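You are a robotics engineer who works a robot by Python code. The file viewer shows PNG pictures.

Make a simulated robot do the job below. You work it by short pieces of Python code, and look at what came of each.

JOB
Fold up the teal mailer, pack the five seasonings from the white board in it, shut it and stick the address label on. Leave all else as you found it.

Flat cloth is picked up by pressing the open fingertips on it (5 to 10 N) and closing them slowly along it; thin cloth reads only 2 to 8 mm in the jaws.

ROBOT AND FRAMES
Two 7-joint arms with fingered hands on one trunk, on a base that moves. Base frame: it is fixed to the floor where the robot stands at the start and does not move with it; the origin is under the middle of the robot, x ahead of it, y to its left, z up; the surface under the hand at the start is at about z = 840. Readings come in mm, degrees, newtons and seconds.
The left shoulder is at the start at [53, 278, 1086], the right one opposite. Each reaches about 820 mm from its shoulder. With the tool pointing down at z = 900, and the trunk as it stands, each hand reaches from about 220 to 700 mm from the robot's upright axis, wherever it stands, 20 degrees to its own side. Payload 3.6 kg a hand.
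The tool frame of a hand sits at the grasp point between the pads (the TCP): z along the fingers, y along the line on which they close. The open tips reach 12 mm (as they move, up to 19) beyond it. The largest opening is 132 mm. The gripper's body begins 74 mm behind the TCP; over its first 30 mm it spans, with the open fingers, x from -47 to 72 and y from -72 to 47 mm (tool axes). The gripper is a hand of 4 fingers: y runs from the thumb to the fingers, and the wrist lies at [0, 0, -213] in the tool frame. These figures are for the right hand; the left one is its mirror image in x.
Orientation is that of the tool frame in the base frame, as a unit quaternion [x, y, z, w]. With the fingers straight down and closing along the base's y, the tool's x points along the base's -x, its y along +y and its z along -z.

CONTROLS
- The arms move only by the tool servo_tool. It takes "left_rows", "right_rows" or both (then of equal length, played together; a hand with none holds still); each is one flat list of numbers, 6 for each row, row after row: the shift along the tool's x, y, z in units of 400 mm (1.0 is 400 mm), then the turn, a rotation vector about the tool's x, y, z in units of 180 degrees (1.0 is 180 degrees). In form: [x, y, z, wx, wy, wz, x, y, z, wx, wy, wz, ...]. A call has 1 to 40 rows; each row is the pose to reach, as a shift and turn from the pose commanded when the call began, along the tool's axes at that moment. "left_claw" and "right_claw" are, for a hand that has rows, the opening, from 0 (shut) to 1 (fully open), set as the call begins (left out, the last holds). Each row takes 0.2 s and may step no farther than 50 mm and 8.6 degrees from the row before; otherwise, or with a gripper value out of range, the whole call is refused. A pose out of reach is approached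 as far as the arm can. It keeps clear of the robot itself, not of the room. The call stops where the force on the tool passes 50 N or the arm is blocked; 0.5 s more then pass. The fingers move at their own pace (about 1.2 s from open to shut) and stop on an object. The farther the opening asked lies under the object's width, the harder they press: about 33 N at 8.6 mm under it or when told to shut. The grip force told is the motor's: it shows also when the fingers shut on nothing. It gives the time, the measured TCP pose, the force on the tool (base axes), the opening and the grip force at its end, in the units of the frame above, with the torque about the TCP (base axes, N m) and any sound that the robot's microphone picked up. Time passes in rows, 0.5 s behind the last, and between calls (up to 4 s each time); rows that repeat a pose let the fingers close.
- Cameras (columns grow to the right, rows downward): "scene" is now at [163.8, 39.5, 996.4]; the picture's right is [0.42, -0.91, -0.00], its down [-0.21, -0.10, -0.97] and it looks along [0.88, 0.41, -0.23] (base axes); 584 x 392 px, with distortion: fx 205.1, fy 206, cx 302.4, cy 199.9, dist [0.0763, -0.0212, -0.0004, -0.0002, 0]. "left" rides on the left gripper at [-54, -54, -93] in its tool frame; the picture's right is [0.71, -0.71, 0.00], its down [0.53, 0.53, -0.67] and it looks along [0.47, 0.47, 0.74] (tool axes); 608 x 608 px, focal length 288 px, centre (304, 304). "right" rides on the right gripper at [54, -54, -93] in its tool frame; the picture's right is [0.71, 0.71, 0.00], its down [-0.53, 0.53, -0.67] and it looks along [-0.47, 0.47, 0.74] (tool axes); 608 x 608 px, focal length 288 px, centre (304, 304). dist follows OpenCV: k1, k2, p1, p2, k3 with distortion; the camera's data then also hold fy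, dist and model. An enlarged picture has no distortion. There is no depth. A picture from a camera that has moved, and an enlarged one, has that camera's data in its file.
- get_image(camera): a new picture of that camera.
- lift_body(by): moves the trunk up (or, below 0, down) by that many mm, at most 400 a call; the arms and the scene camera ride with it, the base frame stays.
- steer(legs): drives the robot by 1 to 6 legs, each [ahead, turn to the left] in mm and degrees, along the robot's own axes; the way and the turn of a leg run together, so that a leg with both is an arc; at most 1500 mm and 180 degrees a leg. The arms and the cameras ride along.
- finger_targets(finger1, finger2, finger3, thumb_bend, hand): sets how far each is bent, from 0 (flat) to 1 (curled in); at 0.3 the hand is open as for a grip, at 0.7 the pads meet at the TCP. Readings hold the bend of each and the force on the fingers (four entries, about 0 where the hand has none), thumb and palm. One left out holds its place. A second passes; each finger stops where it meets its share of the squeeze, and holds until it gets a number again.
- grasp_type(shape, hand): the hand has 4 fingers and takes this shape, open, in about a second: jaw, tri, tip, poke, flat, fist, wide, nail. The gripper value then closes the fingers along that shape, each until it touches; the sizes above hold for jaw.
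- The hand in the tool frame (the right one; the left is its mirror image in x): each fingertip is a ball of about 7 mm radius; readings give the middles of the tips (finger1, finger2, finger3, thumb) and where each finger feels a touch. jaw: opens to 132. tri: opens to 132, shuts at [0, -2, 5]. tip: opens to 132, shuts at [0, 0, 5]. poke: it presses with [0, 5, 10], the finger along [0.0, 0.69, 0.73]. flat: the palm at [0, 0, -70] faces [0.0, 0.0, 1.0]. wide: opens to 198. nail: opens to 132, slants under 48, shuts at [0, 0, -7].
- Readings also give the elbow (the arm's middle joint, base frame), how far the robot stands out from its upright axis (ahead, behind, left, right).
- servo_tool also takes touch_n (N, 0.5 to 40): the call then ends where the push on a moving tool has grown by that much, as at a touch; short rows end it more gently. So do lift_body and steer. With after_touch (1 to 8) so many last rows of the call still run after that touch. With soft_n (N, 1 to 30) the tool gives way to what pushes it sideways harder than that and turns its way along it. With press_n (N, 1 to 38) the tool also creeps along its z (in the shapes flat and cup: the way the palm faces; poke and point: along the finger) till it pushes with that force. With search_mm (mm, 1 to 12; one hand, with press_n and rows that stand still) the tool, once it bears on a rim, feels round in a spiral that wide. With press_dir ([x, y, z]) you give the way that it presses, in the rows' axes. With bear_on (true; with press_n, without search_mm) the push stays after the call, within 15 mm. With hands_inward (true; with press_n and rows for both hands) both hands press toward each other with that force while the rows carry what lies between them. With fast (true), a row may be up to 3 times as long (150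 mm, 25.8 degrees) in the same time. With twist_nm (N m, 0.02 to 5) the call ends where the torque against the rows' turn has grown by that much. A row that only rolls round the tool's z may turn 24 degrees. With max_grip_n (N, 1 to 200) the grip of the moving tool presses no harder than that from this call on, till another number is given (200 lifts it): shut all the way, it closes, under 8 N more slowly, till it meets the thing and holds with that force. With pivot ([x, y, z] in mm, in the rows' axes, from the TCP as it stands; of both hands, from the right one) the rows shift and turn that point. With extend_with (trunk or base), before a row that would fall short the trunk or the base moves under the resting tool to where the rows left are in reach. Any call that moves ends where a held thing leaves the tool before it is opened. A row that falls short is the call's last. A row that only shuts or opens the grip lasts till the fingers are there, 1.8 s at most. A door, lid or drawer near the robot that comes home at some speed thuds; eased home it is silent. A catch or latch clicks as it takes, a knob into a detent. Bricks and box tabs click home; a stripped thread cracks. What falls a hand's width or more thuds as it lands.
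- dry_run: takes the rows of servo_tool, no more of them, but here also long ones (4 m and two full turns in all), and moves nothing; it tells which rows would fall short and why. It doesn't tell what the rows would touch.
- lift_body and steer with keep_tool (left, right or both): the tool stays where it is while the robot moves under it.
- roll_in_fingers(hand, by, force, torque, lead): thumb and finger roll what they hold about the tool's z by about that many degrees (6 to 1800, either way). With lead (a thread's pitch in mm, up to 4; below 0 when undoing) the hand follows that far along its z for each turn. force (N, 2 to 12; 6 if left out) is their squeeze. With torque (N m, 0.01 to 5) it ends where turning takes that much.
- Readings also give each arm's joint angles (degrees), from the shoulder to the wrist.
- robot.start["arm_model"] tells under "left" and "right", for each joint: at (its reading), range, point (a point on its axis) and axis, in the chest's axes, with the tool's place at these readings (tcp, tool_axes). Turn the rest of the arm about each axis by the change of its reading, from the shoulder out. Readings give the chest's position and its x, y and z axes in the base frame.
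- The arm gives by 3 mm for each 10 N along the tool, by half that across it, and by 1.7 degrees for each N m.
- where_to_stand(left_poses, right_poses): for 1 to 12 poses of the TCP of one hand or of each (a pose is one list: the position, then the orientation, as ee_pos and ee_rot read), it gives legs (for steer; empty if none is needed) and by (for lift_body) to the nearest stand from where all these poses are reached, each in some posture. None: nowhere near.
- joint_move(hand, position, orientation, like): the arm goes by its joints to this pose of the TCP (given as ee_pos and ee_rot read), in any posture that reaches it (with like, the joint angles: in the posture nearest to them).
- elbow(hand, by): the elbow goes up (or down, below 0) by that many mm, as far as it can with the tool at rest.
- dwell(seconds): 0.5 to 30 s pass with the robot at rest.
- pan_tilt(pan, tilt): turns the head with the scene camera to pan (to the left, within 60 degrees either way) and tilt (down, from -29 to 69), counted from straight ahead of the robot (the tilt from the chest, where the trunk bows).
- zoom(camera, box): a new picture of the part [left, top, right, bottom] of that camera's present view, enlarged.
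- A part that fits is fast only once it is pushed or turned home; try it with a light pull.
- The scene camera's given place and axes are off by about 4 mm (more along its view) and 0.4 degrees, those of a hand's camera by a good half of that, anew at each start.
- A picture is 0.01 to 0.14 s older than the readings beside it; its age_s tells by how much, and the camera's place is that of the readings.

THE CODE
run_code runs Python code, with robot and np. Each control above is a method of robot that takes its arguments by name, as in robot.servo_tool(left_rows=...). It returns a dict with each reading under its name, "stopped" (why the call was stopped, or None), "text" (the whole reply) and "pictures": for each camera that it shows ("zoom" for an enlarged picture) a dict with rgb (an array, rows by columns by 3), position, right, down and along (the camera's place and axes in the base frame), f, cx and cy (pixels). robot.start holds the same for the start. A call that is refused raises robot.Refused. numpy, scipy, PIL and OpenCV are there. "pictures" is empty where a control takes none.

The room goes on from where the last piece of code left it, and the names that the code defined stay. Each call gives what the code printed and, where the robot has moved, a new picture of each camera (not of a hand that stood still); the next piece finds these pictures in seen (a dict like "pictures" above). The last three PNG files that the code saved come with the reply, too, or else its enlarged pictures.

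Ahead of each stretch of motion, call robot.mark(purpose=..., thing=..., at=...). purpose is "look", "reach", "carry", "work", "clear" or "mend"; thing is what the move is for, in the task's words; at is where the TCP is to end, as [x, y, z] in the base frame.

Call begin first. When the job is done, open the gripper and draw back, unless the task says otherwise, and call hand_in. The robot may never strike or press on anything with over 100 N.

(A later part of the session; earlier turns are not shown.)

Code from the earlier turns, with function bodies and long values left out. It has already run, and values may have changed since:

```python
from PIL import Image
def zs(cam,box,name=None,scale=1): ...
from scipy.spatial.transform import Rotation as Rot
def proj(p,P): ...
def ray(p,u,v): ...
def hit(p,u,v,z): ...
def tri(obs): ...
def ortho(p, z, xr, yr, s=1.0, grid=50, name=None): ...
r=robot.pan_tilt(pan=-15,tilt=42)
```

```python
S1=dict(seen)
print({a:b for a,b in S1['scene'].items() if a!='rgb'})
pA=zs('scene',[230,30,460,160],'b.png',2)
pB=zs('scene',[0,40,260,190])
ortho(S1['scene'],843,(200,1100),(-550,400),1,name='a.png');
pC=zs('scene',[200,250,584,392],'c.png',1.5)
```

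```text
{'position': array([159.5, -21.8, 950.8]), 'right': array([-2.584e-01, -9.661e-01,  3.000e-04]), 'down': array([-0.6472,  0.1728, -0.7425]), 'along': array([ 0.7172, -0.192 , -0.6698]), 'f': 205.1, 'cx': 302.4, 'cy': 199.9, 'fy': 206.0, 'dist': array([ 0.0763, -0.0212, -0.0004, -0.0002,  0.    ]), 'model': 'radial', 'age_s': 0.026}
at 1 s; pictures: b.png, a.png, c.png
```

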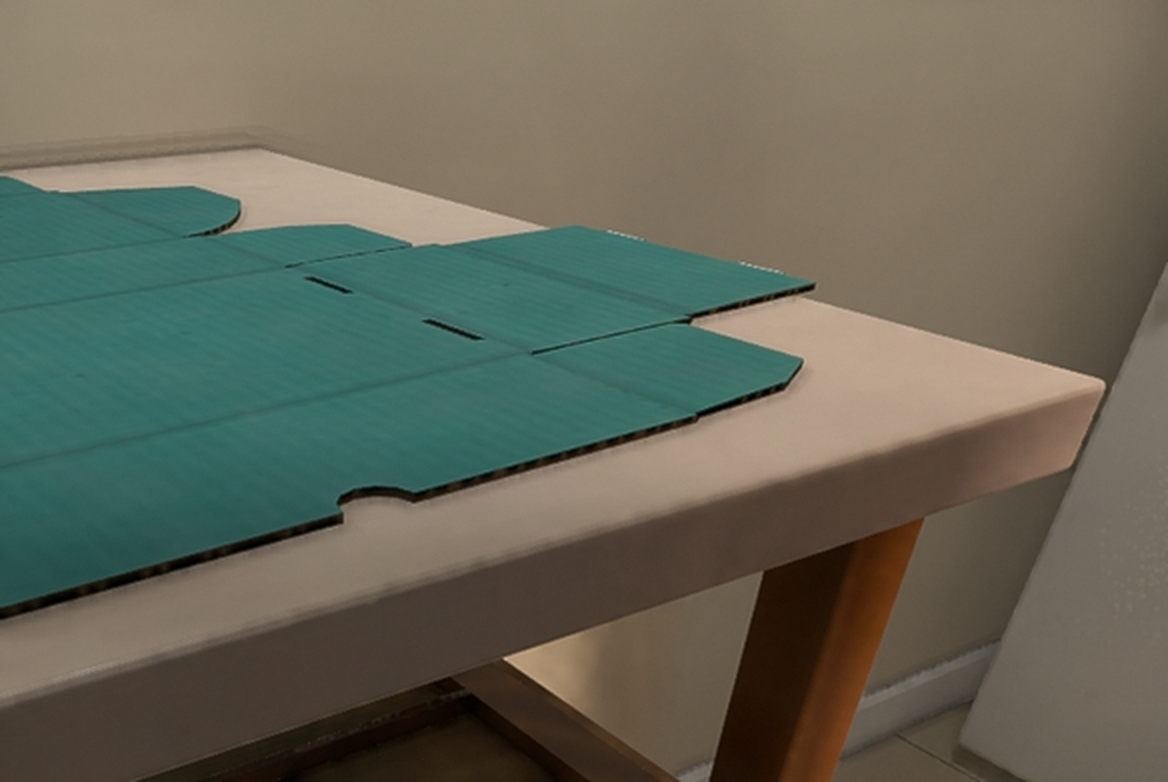

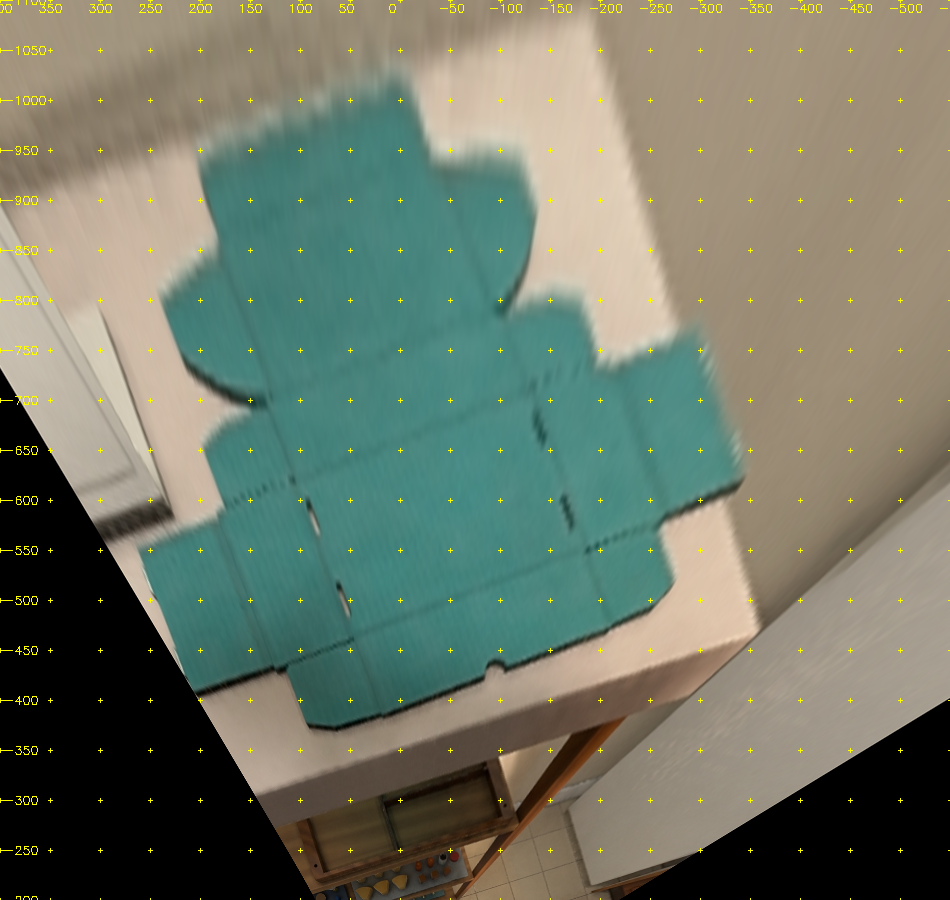

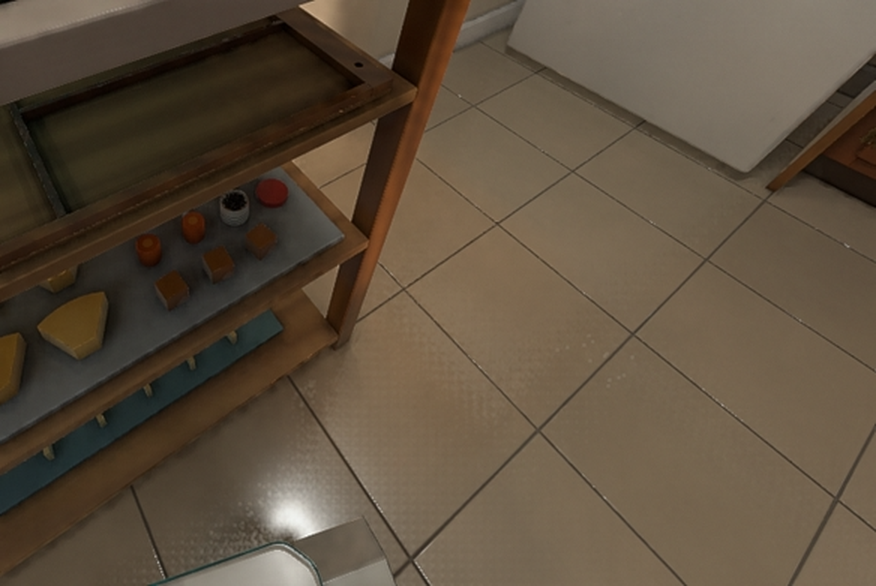

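```python
robot.mark(purpose='reach',thing='teal mailer',at=[420,-5,1267])
r=robot.lift_body(by=180)
print(r['text'])
```

```text
time: 4.2
left_ee_pos: [331.4, 304.8, 1237.6]
left_ee_rot: [0.0, 1.0, -0.001, -0.001]
left_contact_force: [0.1, 0.8, -0.8]
left_wrist_torque: [0.0, 0.01, 0.0]
left_grip_width: 131.8
left_gripper_force: 0.1
left_shape: jaw
left_bend: [0.3, 0.3, 0.3, 0.3]
left_finger forces: [0.0, 0.0, 0.1, 0.1, 0.1, 0.1]
left_fingertips: [[-73.3, 0.4, 5.1], [-0.2, 73.2, 4.9], [72.7, 0.6, 5.3], [0.0, -73.0, 4.4]]
left_joint angles: [73.8, 76.5, -32.4, 121.2, -64.3, 115.2, -21.2]
left_elbow: [213.3, 534.2, 1317.3]
right_ee_pos: [418.6, -5.2, 1266.5]
right_ee_rot: [0.0, 1.0, 0.0, -0.001]
right_contact_force: [-0.3, 0.1, -0.6]
right_wrist_torque: [-0.01, -0.01, -0.02]
right_grip_width: 132.2
right_gripper_force: 0.0
right_shape: jaw
right_bend: [0.3, 0.3, 0.3, 0.3]
right_finger forces: [0.1, 0.0, 0.1, 0.0, 0.0, 0.1]
right_fingertips: [[72.0, -0.7, 5.7], [-0.4, 72.0, 5.5], [-72.1, -0.3, 5.1], [0.2, -72.7, 4.9]]
right_joint angles: [102.2, 22.1, -50.4, 76.5, 98.0, -115.1, -10.3]
right_elbow: [344.0, -255.2, 1358.1]
trunk travel left (down, up): [-530.0, 146.0]
robot x, y, heading: [1.9, 1.4, -0.0]
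stands out: [499.0, 250.0, 606.0, 344.0]
chest position: [2.1, 0.6, 1250.6]
chest axes: [[1.0, 0.0, -0.0073], [0.0, 1.0, -0.0002], [0.0073, 0.0002, 1.0]]
head pan, tilt: [-15.0, 42.0]
at 4 s; pictures: scene, right, left
```

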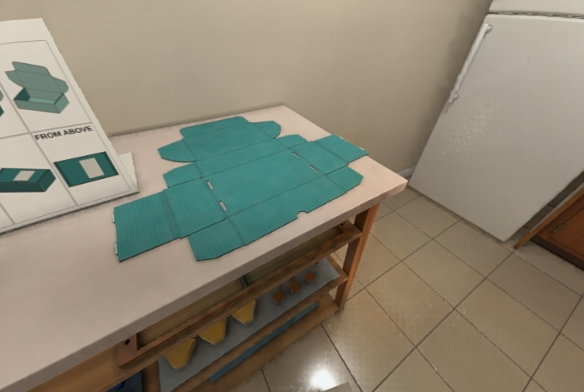

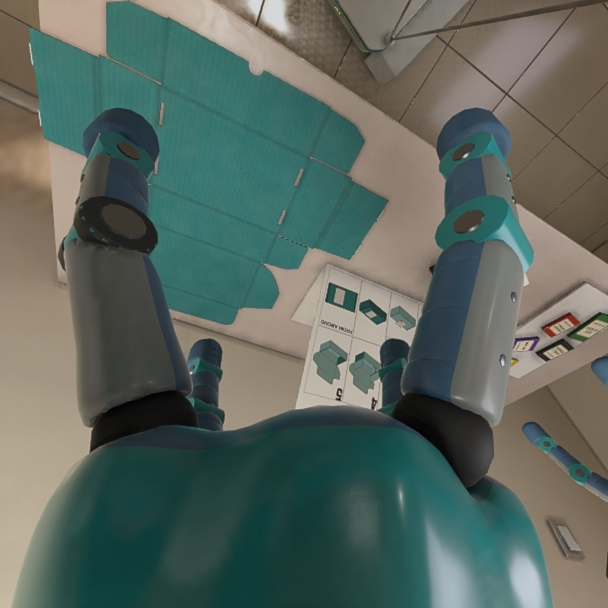

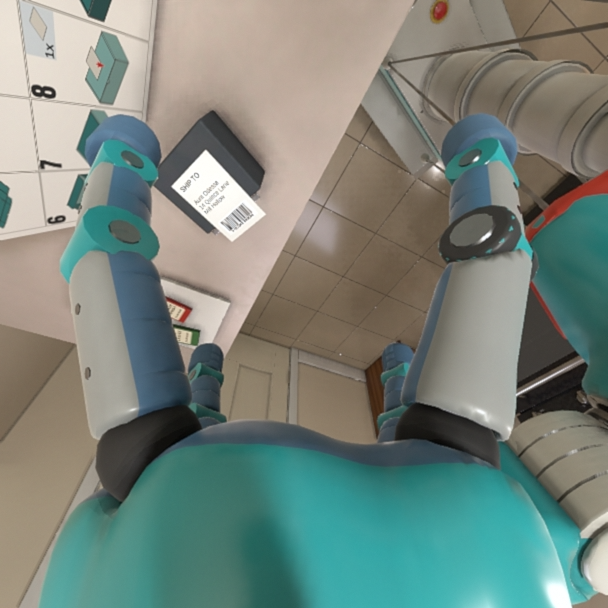

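```python
S2=dict(seen)
pS=zs('scene',[100,95,390,275])
pR=zs('right',[20,0,400,340])
print(pS['position'],pR['position'])
ortho(pS,845,(300,1050),(-400,300),1.3,name='a.png')
ortho(pR,845,(300,1050),(-400,300),1.3,name='b.png')
a=ortho(S2['right'],0,(-600,700),(-800,900),0.4,grid=200)
b=ortho(S2['left'],0,(-600,700),(-800,900),0.4,grid=200)
c=ortho(S2['scene'],0,(-100,1200),(-1200,500),0.4,grid=200)
Image.fromarray(np.vstack([np.hstack([a,b]),np.hstack([c,c*0])])).save('c.png')
```

```text
[ 158.1  -21.7 1133.1] [ 364.4  -59.2 1360.7]
at 4 s; pictures: a.png, b.png, c.png
```

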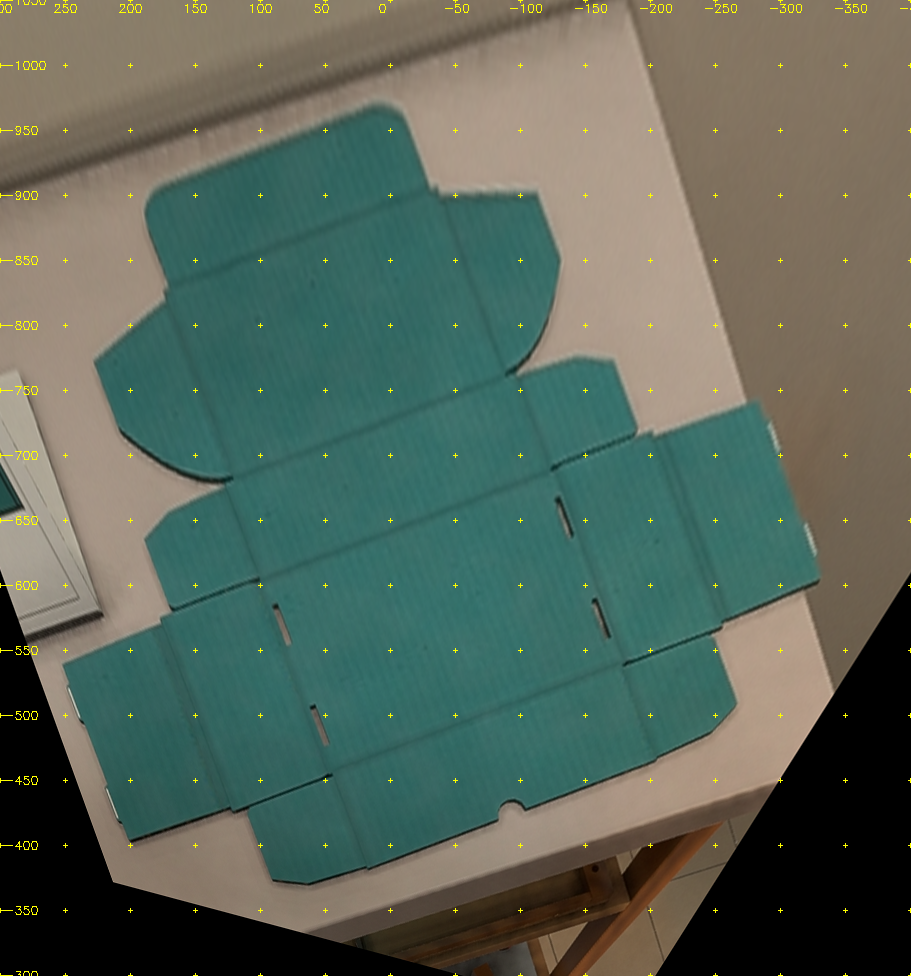

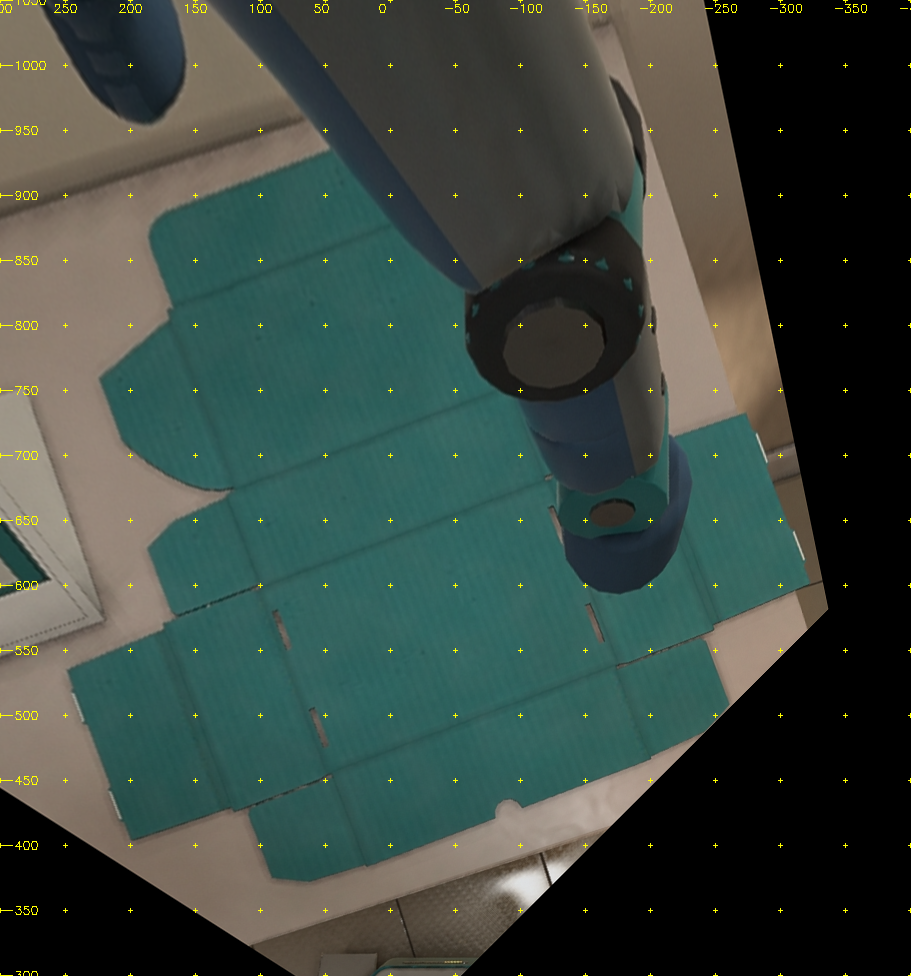

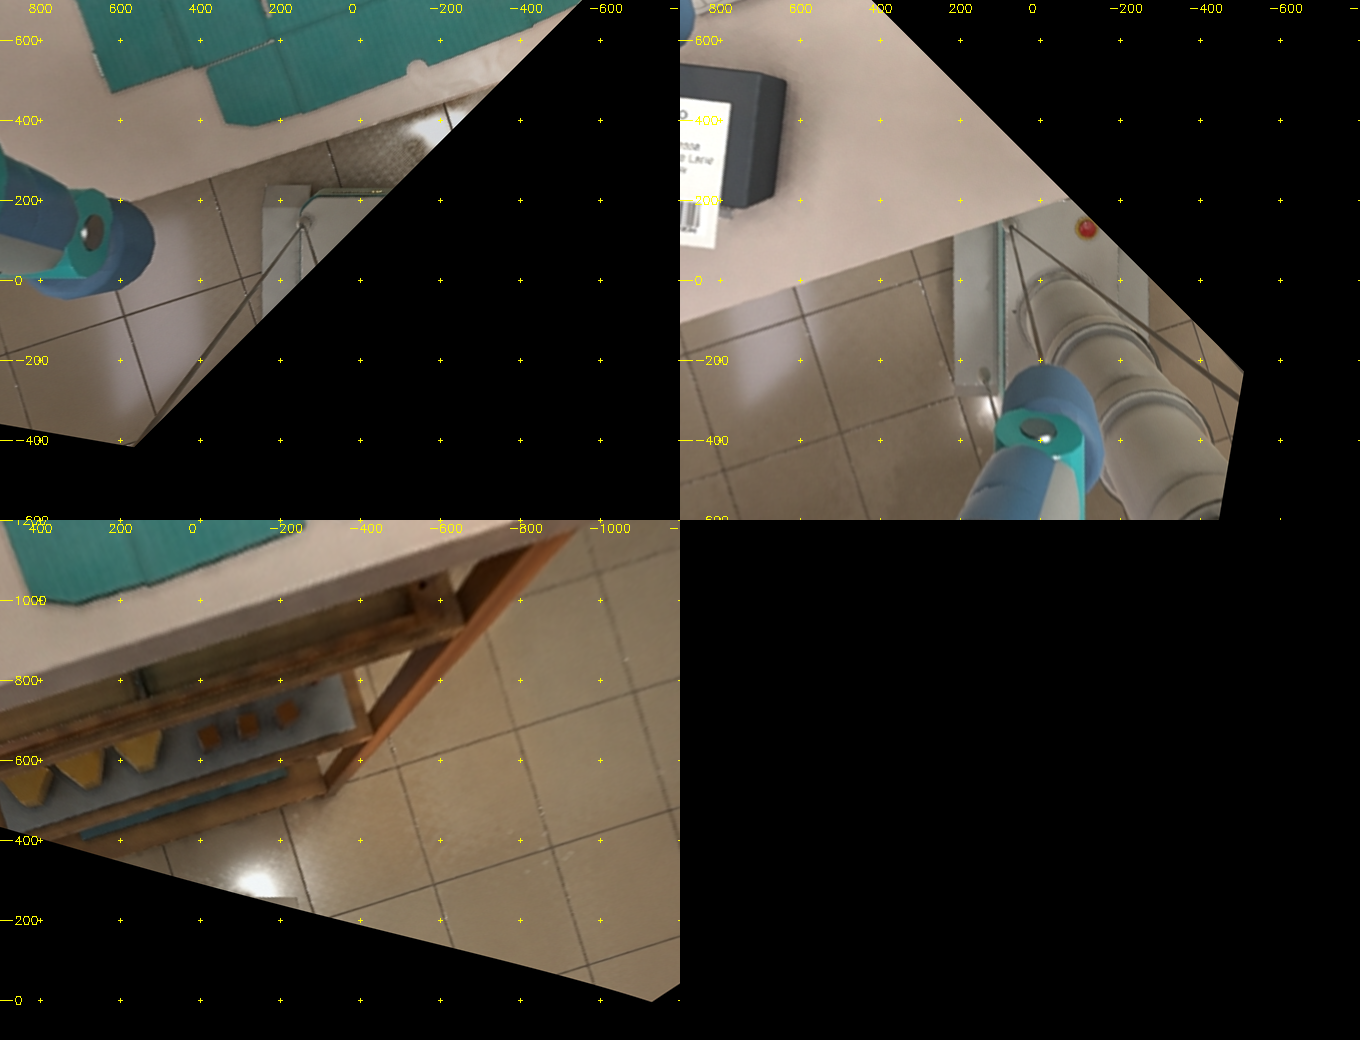

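```python
def st(r,keys=None):
    global LR
    LR=r
    out=[f"t={r['time']} stopped={r['stopped']}"]
    for h in ('left','right'):
        if h+'_ee_pos' in r:
            R=Rot.from_quat(r[h+'_ee_rot']).as_matrix()
            out.append(f"{h}: pos {r[h+'_ee_pos']} F {r[h+'_contact_force']} T {r[h+'_wrist_torque']} w {r[h+'_grip_width']} gf {r[h+'_gripper_force']} ff {r[h+'_finger forces']} q {r[h+'_joint angles']}")
    out.append(f"base {r['robot x, y, heading']} chest {r['chest position']}")
    known=('time','left_','right_','trunk travel','robot x','stands out','chest','head pan')
    for l in r['text'].split('\n'):
        if not l.startswith(known): out.append('>> '+l)
    print('\n'.join(out))
robot.mark(purpose='reach',thing='teal mailer',at=[490,-70,1267])
r=robot.steer(legs=[[0,-88]])
st(r)
```

```text
t=9.1 stopped=None
left: pos [374.2, -325.1, 1238.5] F [-0.7, 0.2, -0.9] T [-0.01, 0.02, 0.03] w 131.8 gf 0.1 ff [0.0, 0.0, 0.0, 0.0, 0.0, 0.0] q [74.3, 76.1, -32.5, 121.2, -64.1, 115.3, -20.7]
right: pos [64.2, -417.5, 1267.7] F [-0.5, -0.6, 0.2] T [0.01, 0.02, -0.01] w 132.2 gf 0.1 ff [0.0, 0.0, 0.0, 0.1, 0.0, 0.0] q [102.3, 22.5, -50.2, 76.7, 98.2, -115.3, -10.3]
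base [66.9, 6.3, -89.3] chest [67.1, 0.0, 1251.2]
at 9 s; pictures: scene, right, left
```

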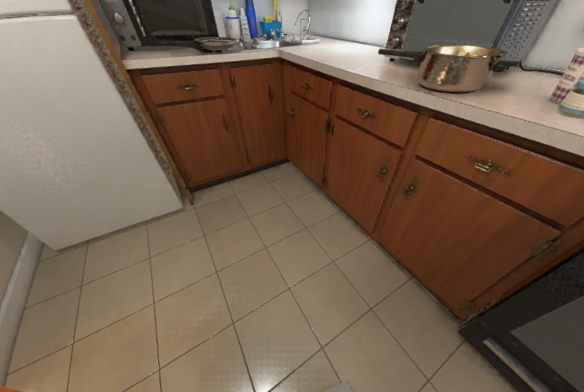

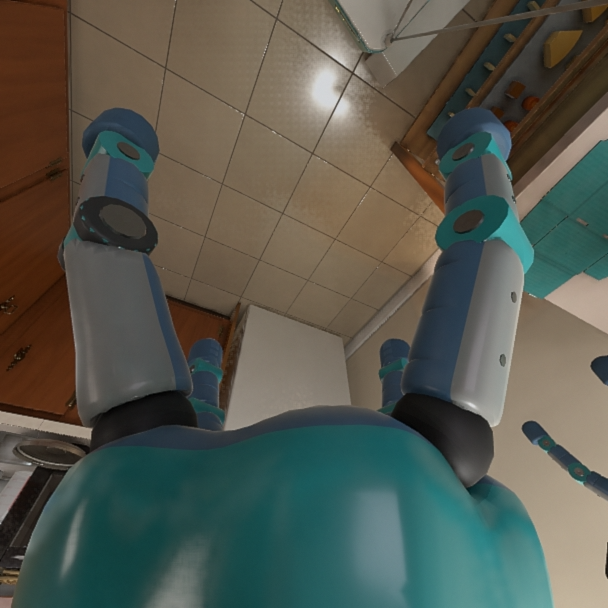

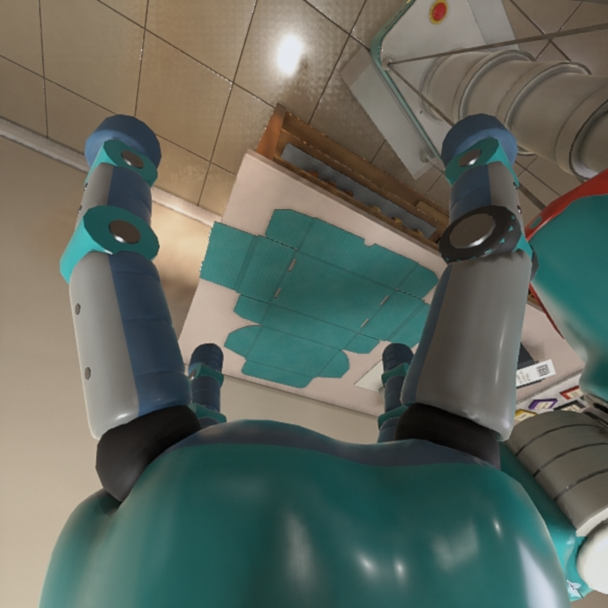

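```python
S3=dict(seen)
pL3=zs('left',[170,140,450,420])
a=ortho(S3['right'],0,(-800,800),(-1000,600),0.42,grid=200)
b=ortho(S3['left'],80,(-200,700),(-600,300),0.42*16/9,grid=100)
c=ortho(S3['scene'],0,(-900,700),(-1400,200),0.42,grid=200)
n=min(a.shape[0],b.shape[0],c.shape[0])
Image.fromarray(np.hstack([a[:n],b[:n]])).save('a.png')
Image.fromarray(c).save('b.png')
ortho(pL3,845,(300,1050),(-400,300),1.3,name='c.png');
```

```text
at 9 s; pictures: a.png, b.png, c.png
```

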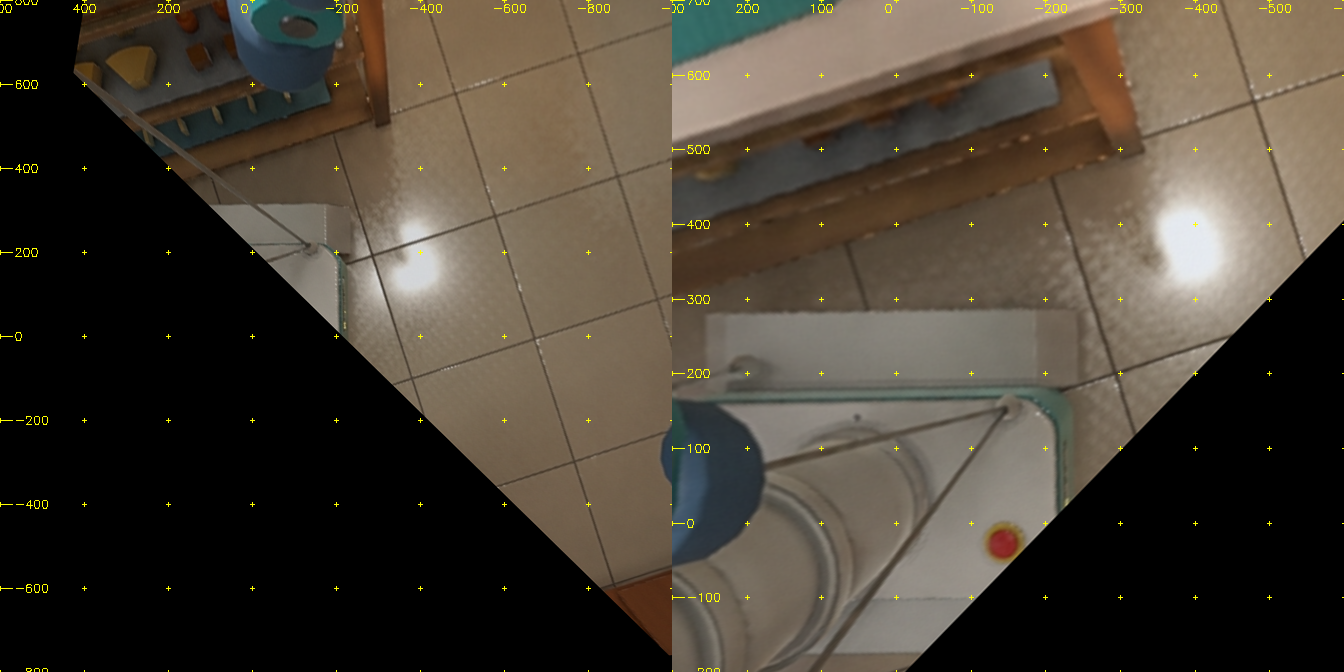

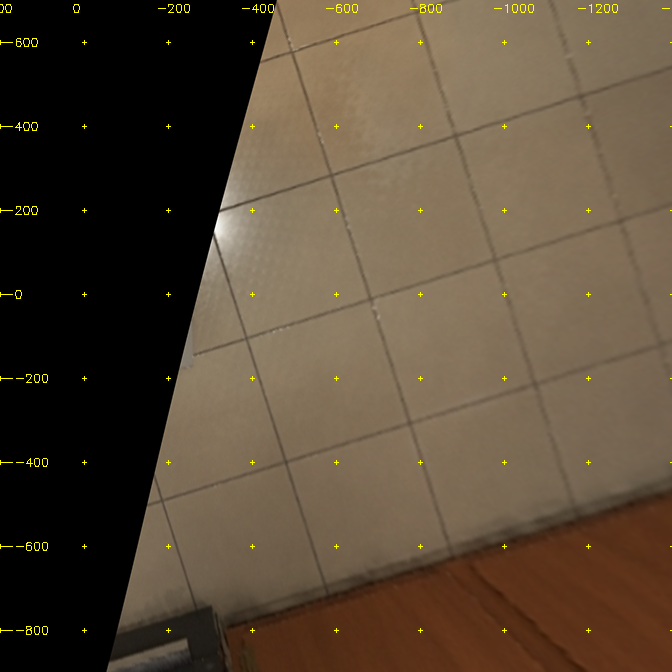

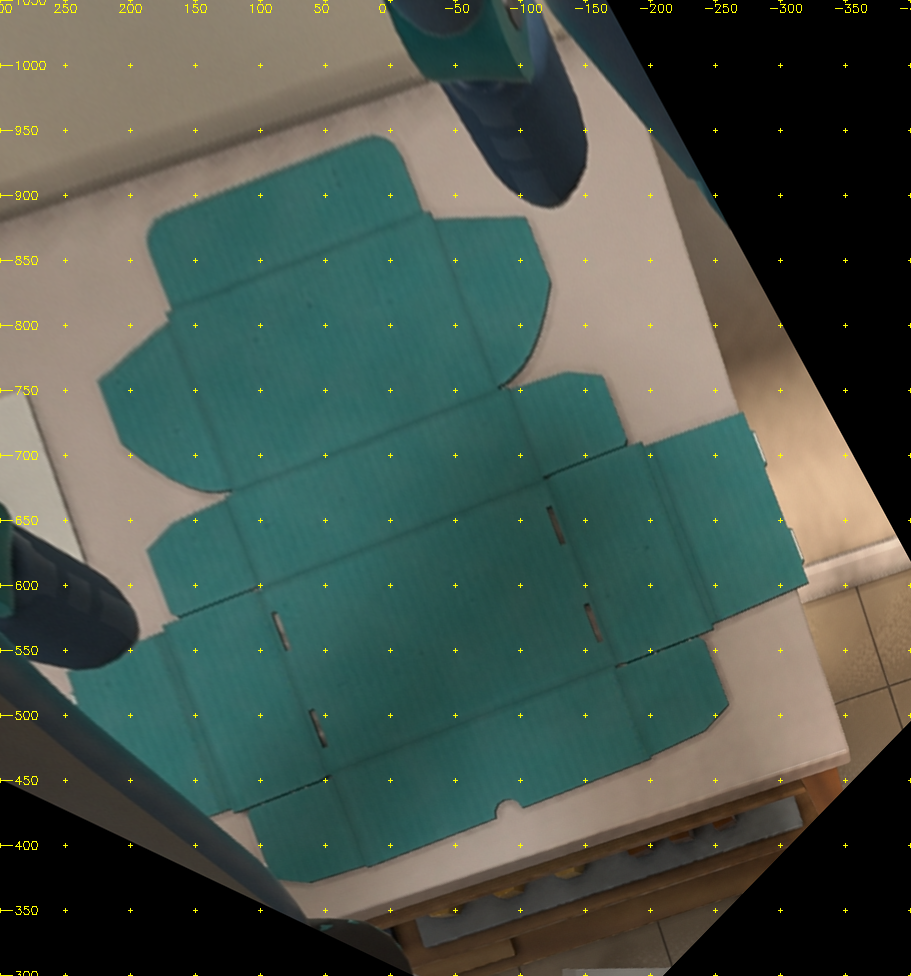

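```python
robot.mark(purpose='reach',thing='teal mailer',at=[490,-70,1267])
r=robot.steer(legs=[[195,-38],[0,85]])
st(r)
```

```text
t=15.6 stopped=None
left: pos [422.9, -226.8, 1239.1] F [-0.7, -0.6, -0.1] T [-0.05, 0.02, 0.02] w 131.8 gf 0.0 ff [0.0, 0.0, 0.0, 0.1, 0.0, 0.1] q [74.1, 76.3, -32.4, 121.2, -64.0, 115.3, -20.9]
right: pos [265.5, -507.6, 1269.5] F [0.0, 0.7, 0.6] T [0.0, 0.0, 0.01] w 132.2 gf 0.0 ff [0.1, 0.0, 0.0, 0.0, 0.1, 0.0] q [102.4, 22.2, -50.2, 76.2, 98.1, -115.3, -10.5]
base [-26.3, -204.7, -45.4] chest [-25.6, -209.5, 1251.0]
at 16 s; pictures: scene, right, left
```

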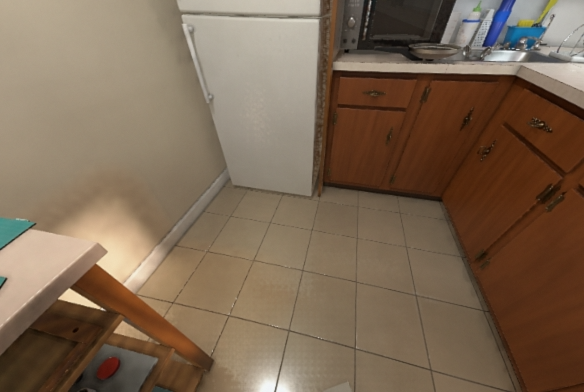

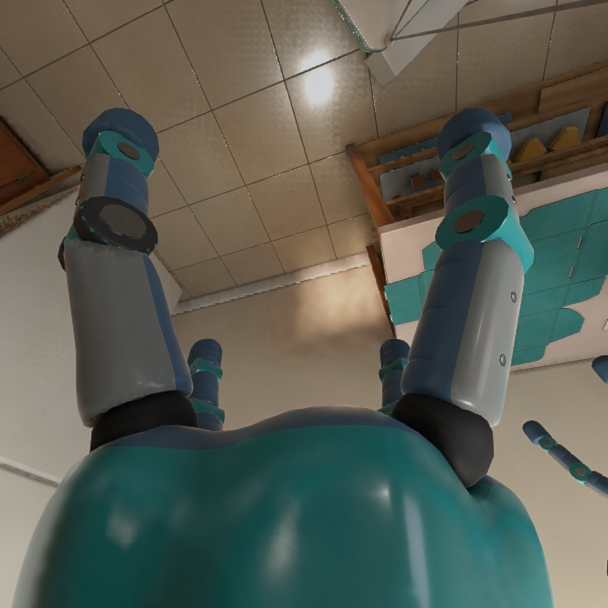

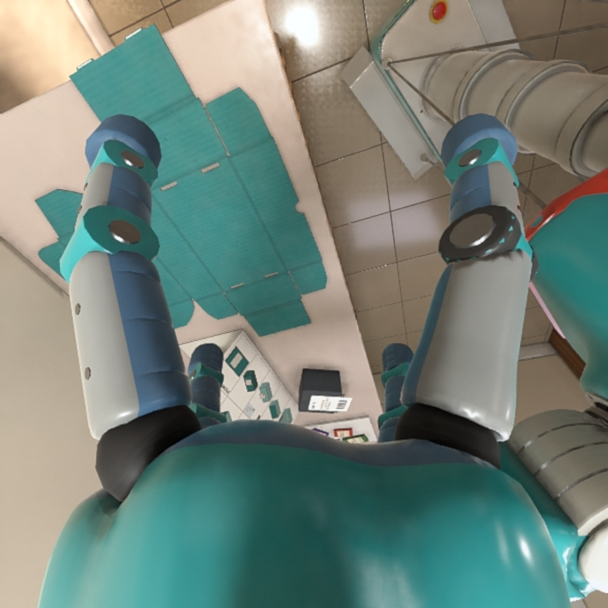

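```python
S4=dict(seen)
pL4=zs('left',[30,20,350,340])
pL4b=zs('left',[285,350,390,455])
robot.mark(purpose='reach',thing='teal mailer',at=[490,-70,1267])
r=robot.steer(legs=[[15,67.5],[95,0]])
st(r)
r=robot.pan_tilt(pan=0,tilt=40)
st(r)
Image.fromarray(pL4b['rgb']).save('a.png')
```

```text
t=20.4 stopped=None
left: pos [272.3, 191.4, 1238.5] F [-0.4, -1.4, -0.2] T [-0.01, -0.02, 0.0] w 131.8 gf 0.0 ff [0.0, 0.1, 0.0, 0.1, 0.0, 0.0] q [73.9, 76.6, -32.2, 121.2, -64.1, 115.3, -21.2]
right: pos [475.2, -59.3, 1268.7] F [-1.2, -0.4, 0.1] T [0.0, -0.03, 0.0] w 132.2 gf 0.1 ff [0.1, 0.0, 0.1, 0.0, 0.0, 0.0] q [102.6, 22.0, -50.3, 75.9, 98.0, -115.3, -10.5]
base [87.0, -218.1, 23.0] chest [90.4, -219.3, 1251.4]
t=21.5 stopped=None
left: pos [273.4, 191.3, 1239.0] F [0.2, -0.2, -1.0] T [-0.01, 0.01, 0.01] w 131.8 gf 0.1 ff [0.1, 0.1, 0.0, 0.2, 0.0, 0.0] q [73.9, 76.4, -32.3, 121.3, -64.2, 115.3, -21.0]
right: pos [476.1, -60.6, 1267.2] F [-0.2, 0.2, -0.1] T [-0.01, 0.02, -0.01] w 132.2 gf 0.0 ff [0.0, 0.1, 0.0, 0.0, 0.0, 0.1] q [102.5, 21.9, -50.3, 75.9, 97.9, -115.3, -10.7]
base [86.9, -218.1, 22.9] chest [90.3, -219.6, 1251.4]
at 22 s; pictures: scene, right, left, a.png
```

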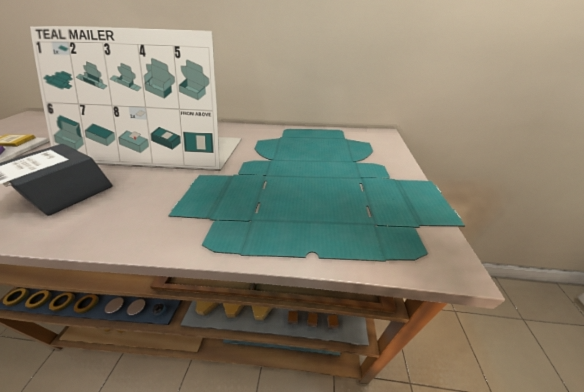

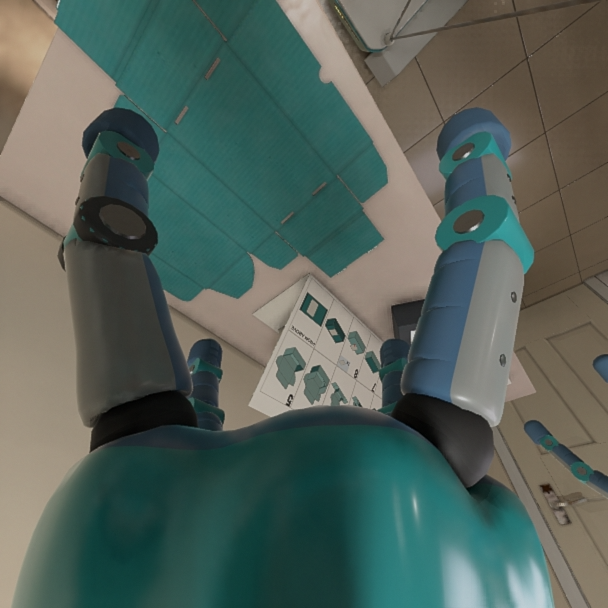

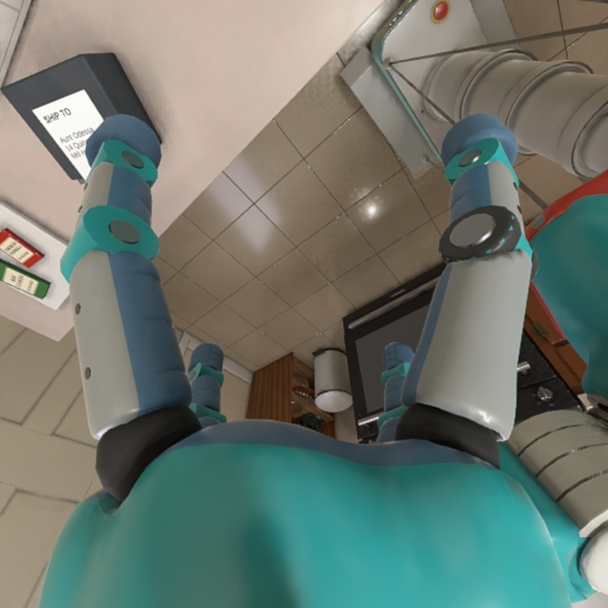

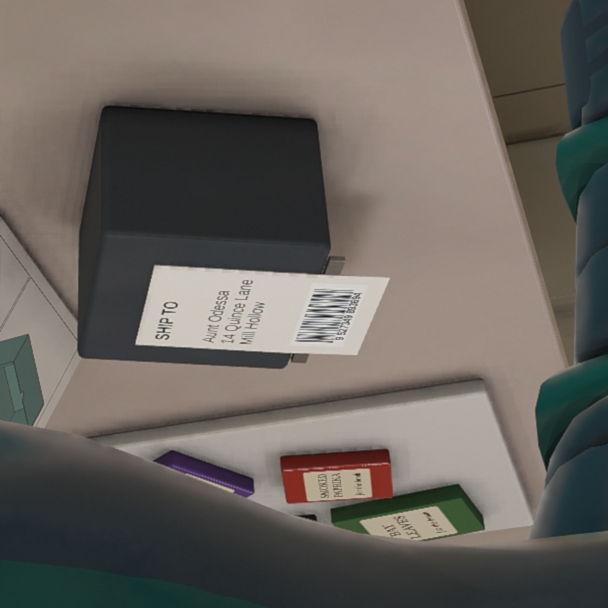

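```python
S5=dict(seen)
TH=np.radians(20.7); WO=np.array([568.3,-37.9,0.0])
RW=Rot.from_euler('z',TH).as_matrix()
def w2b(P): return np.asarray(P,float)@RW.T+WO
def b2w(P): return (np.asarray(P,float)-WO)@RW
def camW(p):
    q=dict(p); q['position']=b2w(p['position'])
    for k in('right','down','along'): q[k]=np.asarray(p[k])@RW
    return q
pR5=zs('right',[90,30,400,340])
pS5=zs('scene',[160,100,480,290])
ortho(camW(pL4),845,(-200,400),(-320,320),2,name='a.png',grid=40)
ortho(camW(pR5),845,(-200,400),(-320,320),2,name='b.png',grid=40)
ortho(camW(pS5),845,(-200,400),(-320,320),2,name='c.png',grid=40);
```

```text
at 22 s; pictures: a.png, b.png, c.png
```

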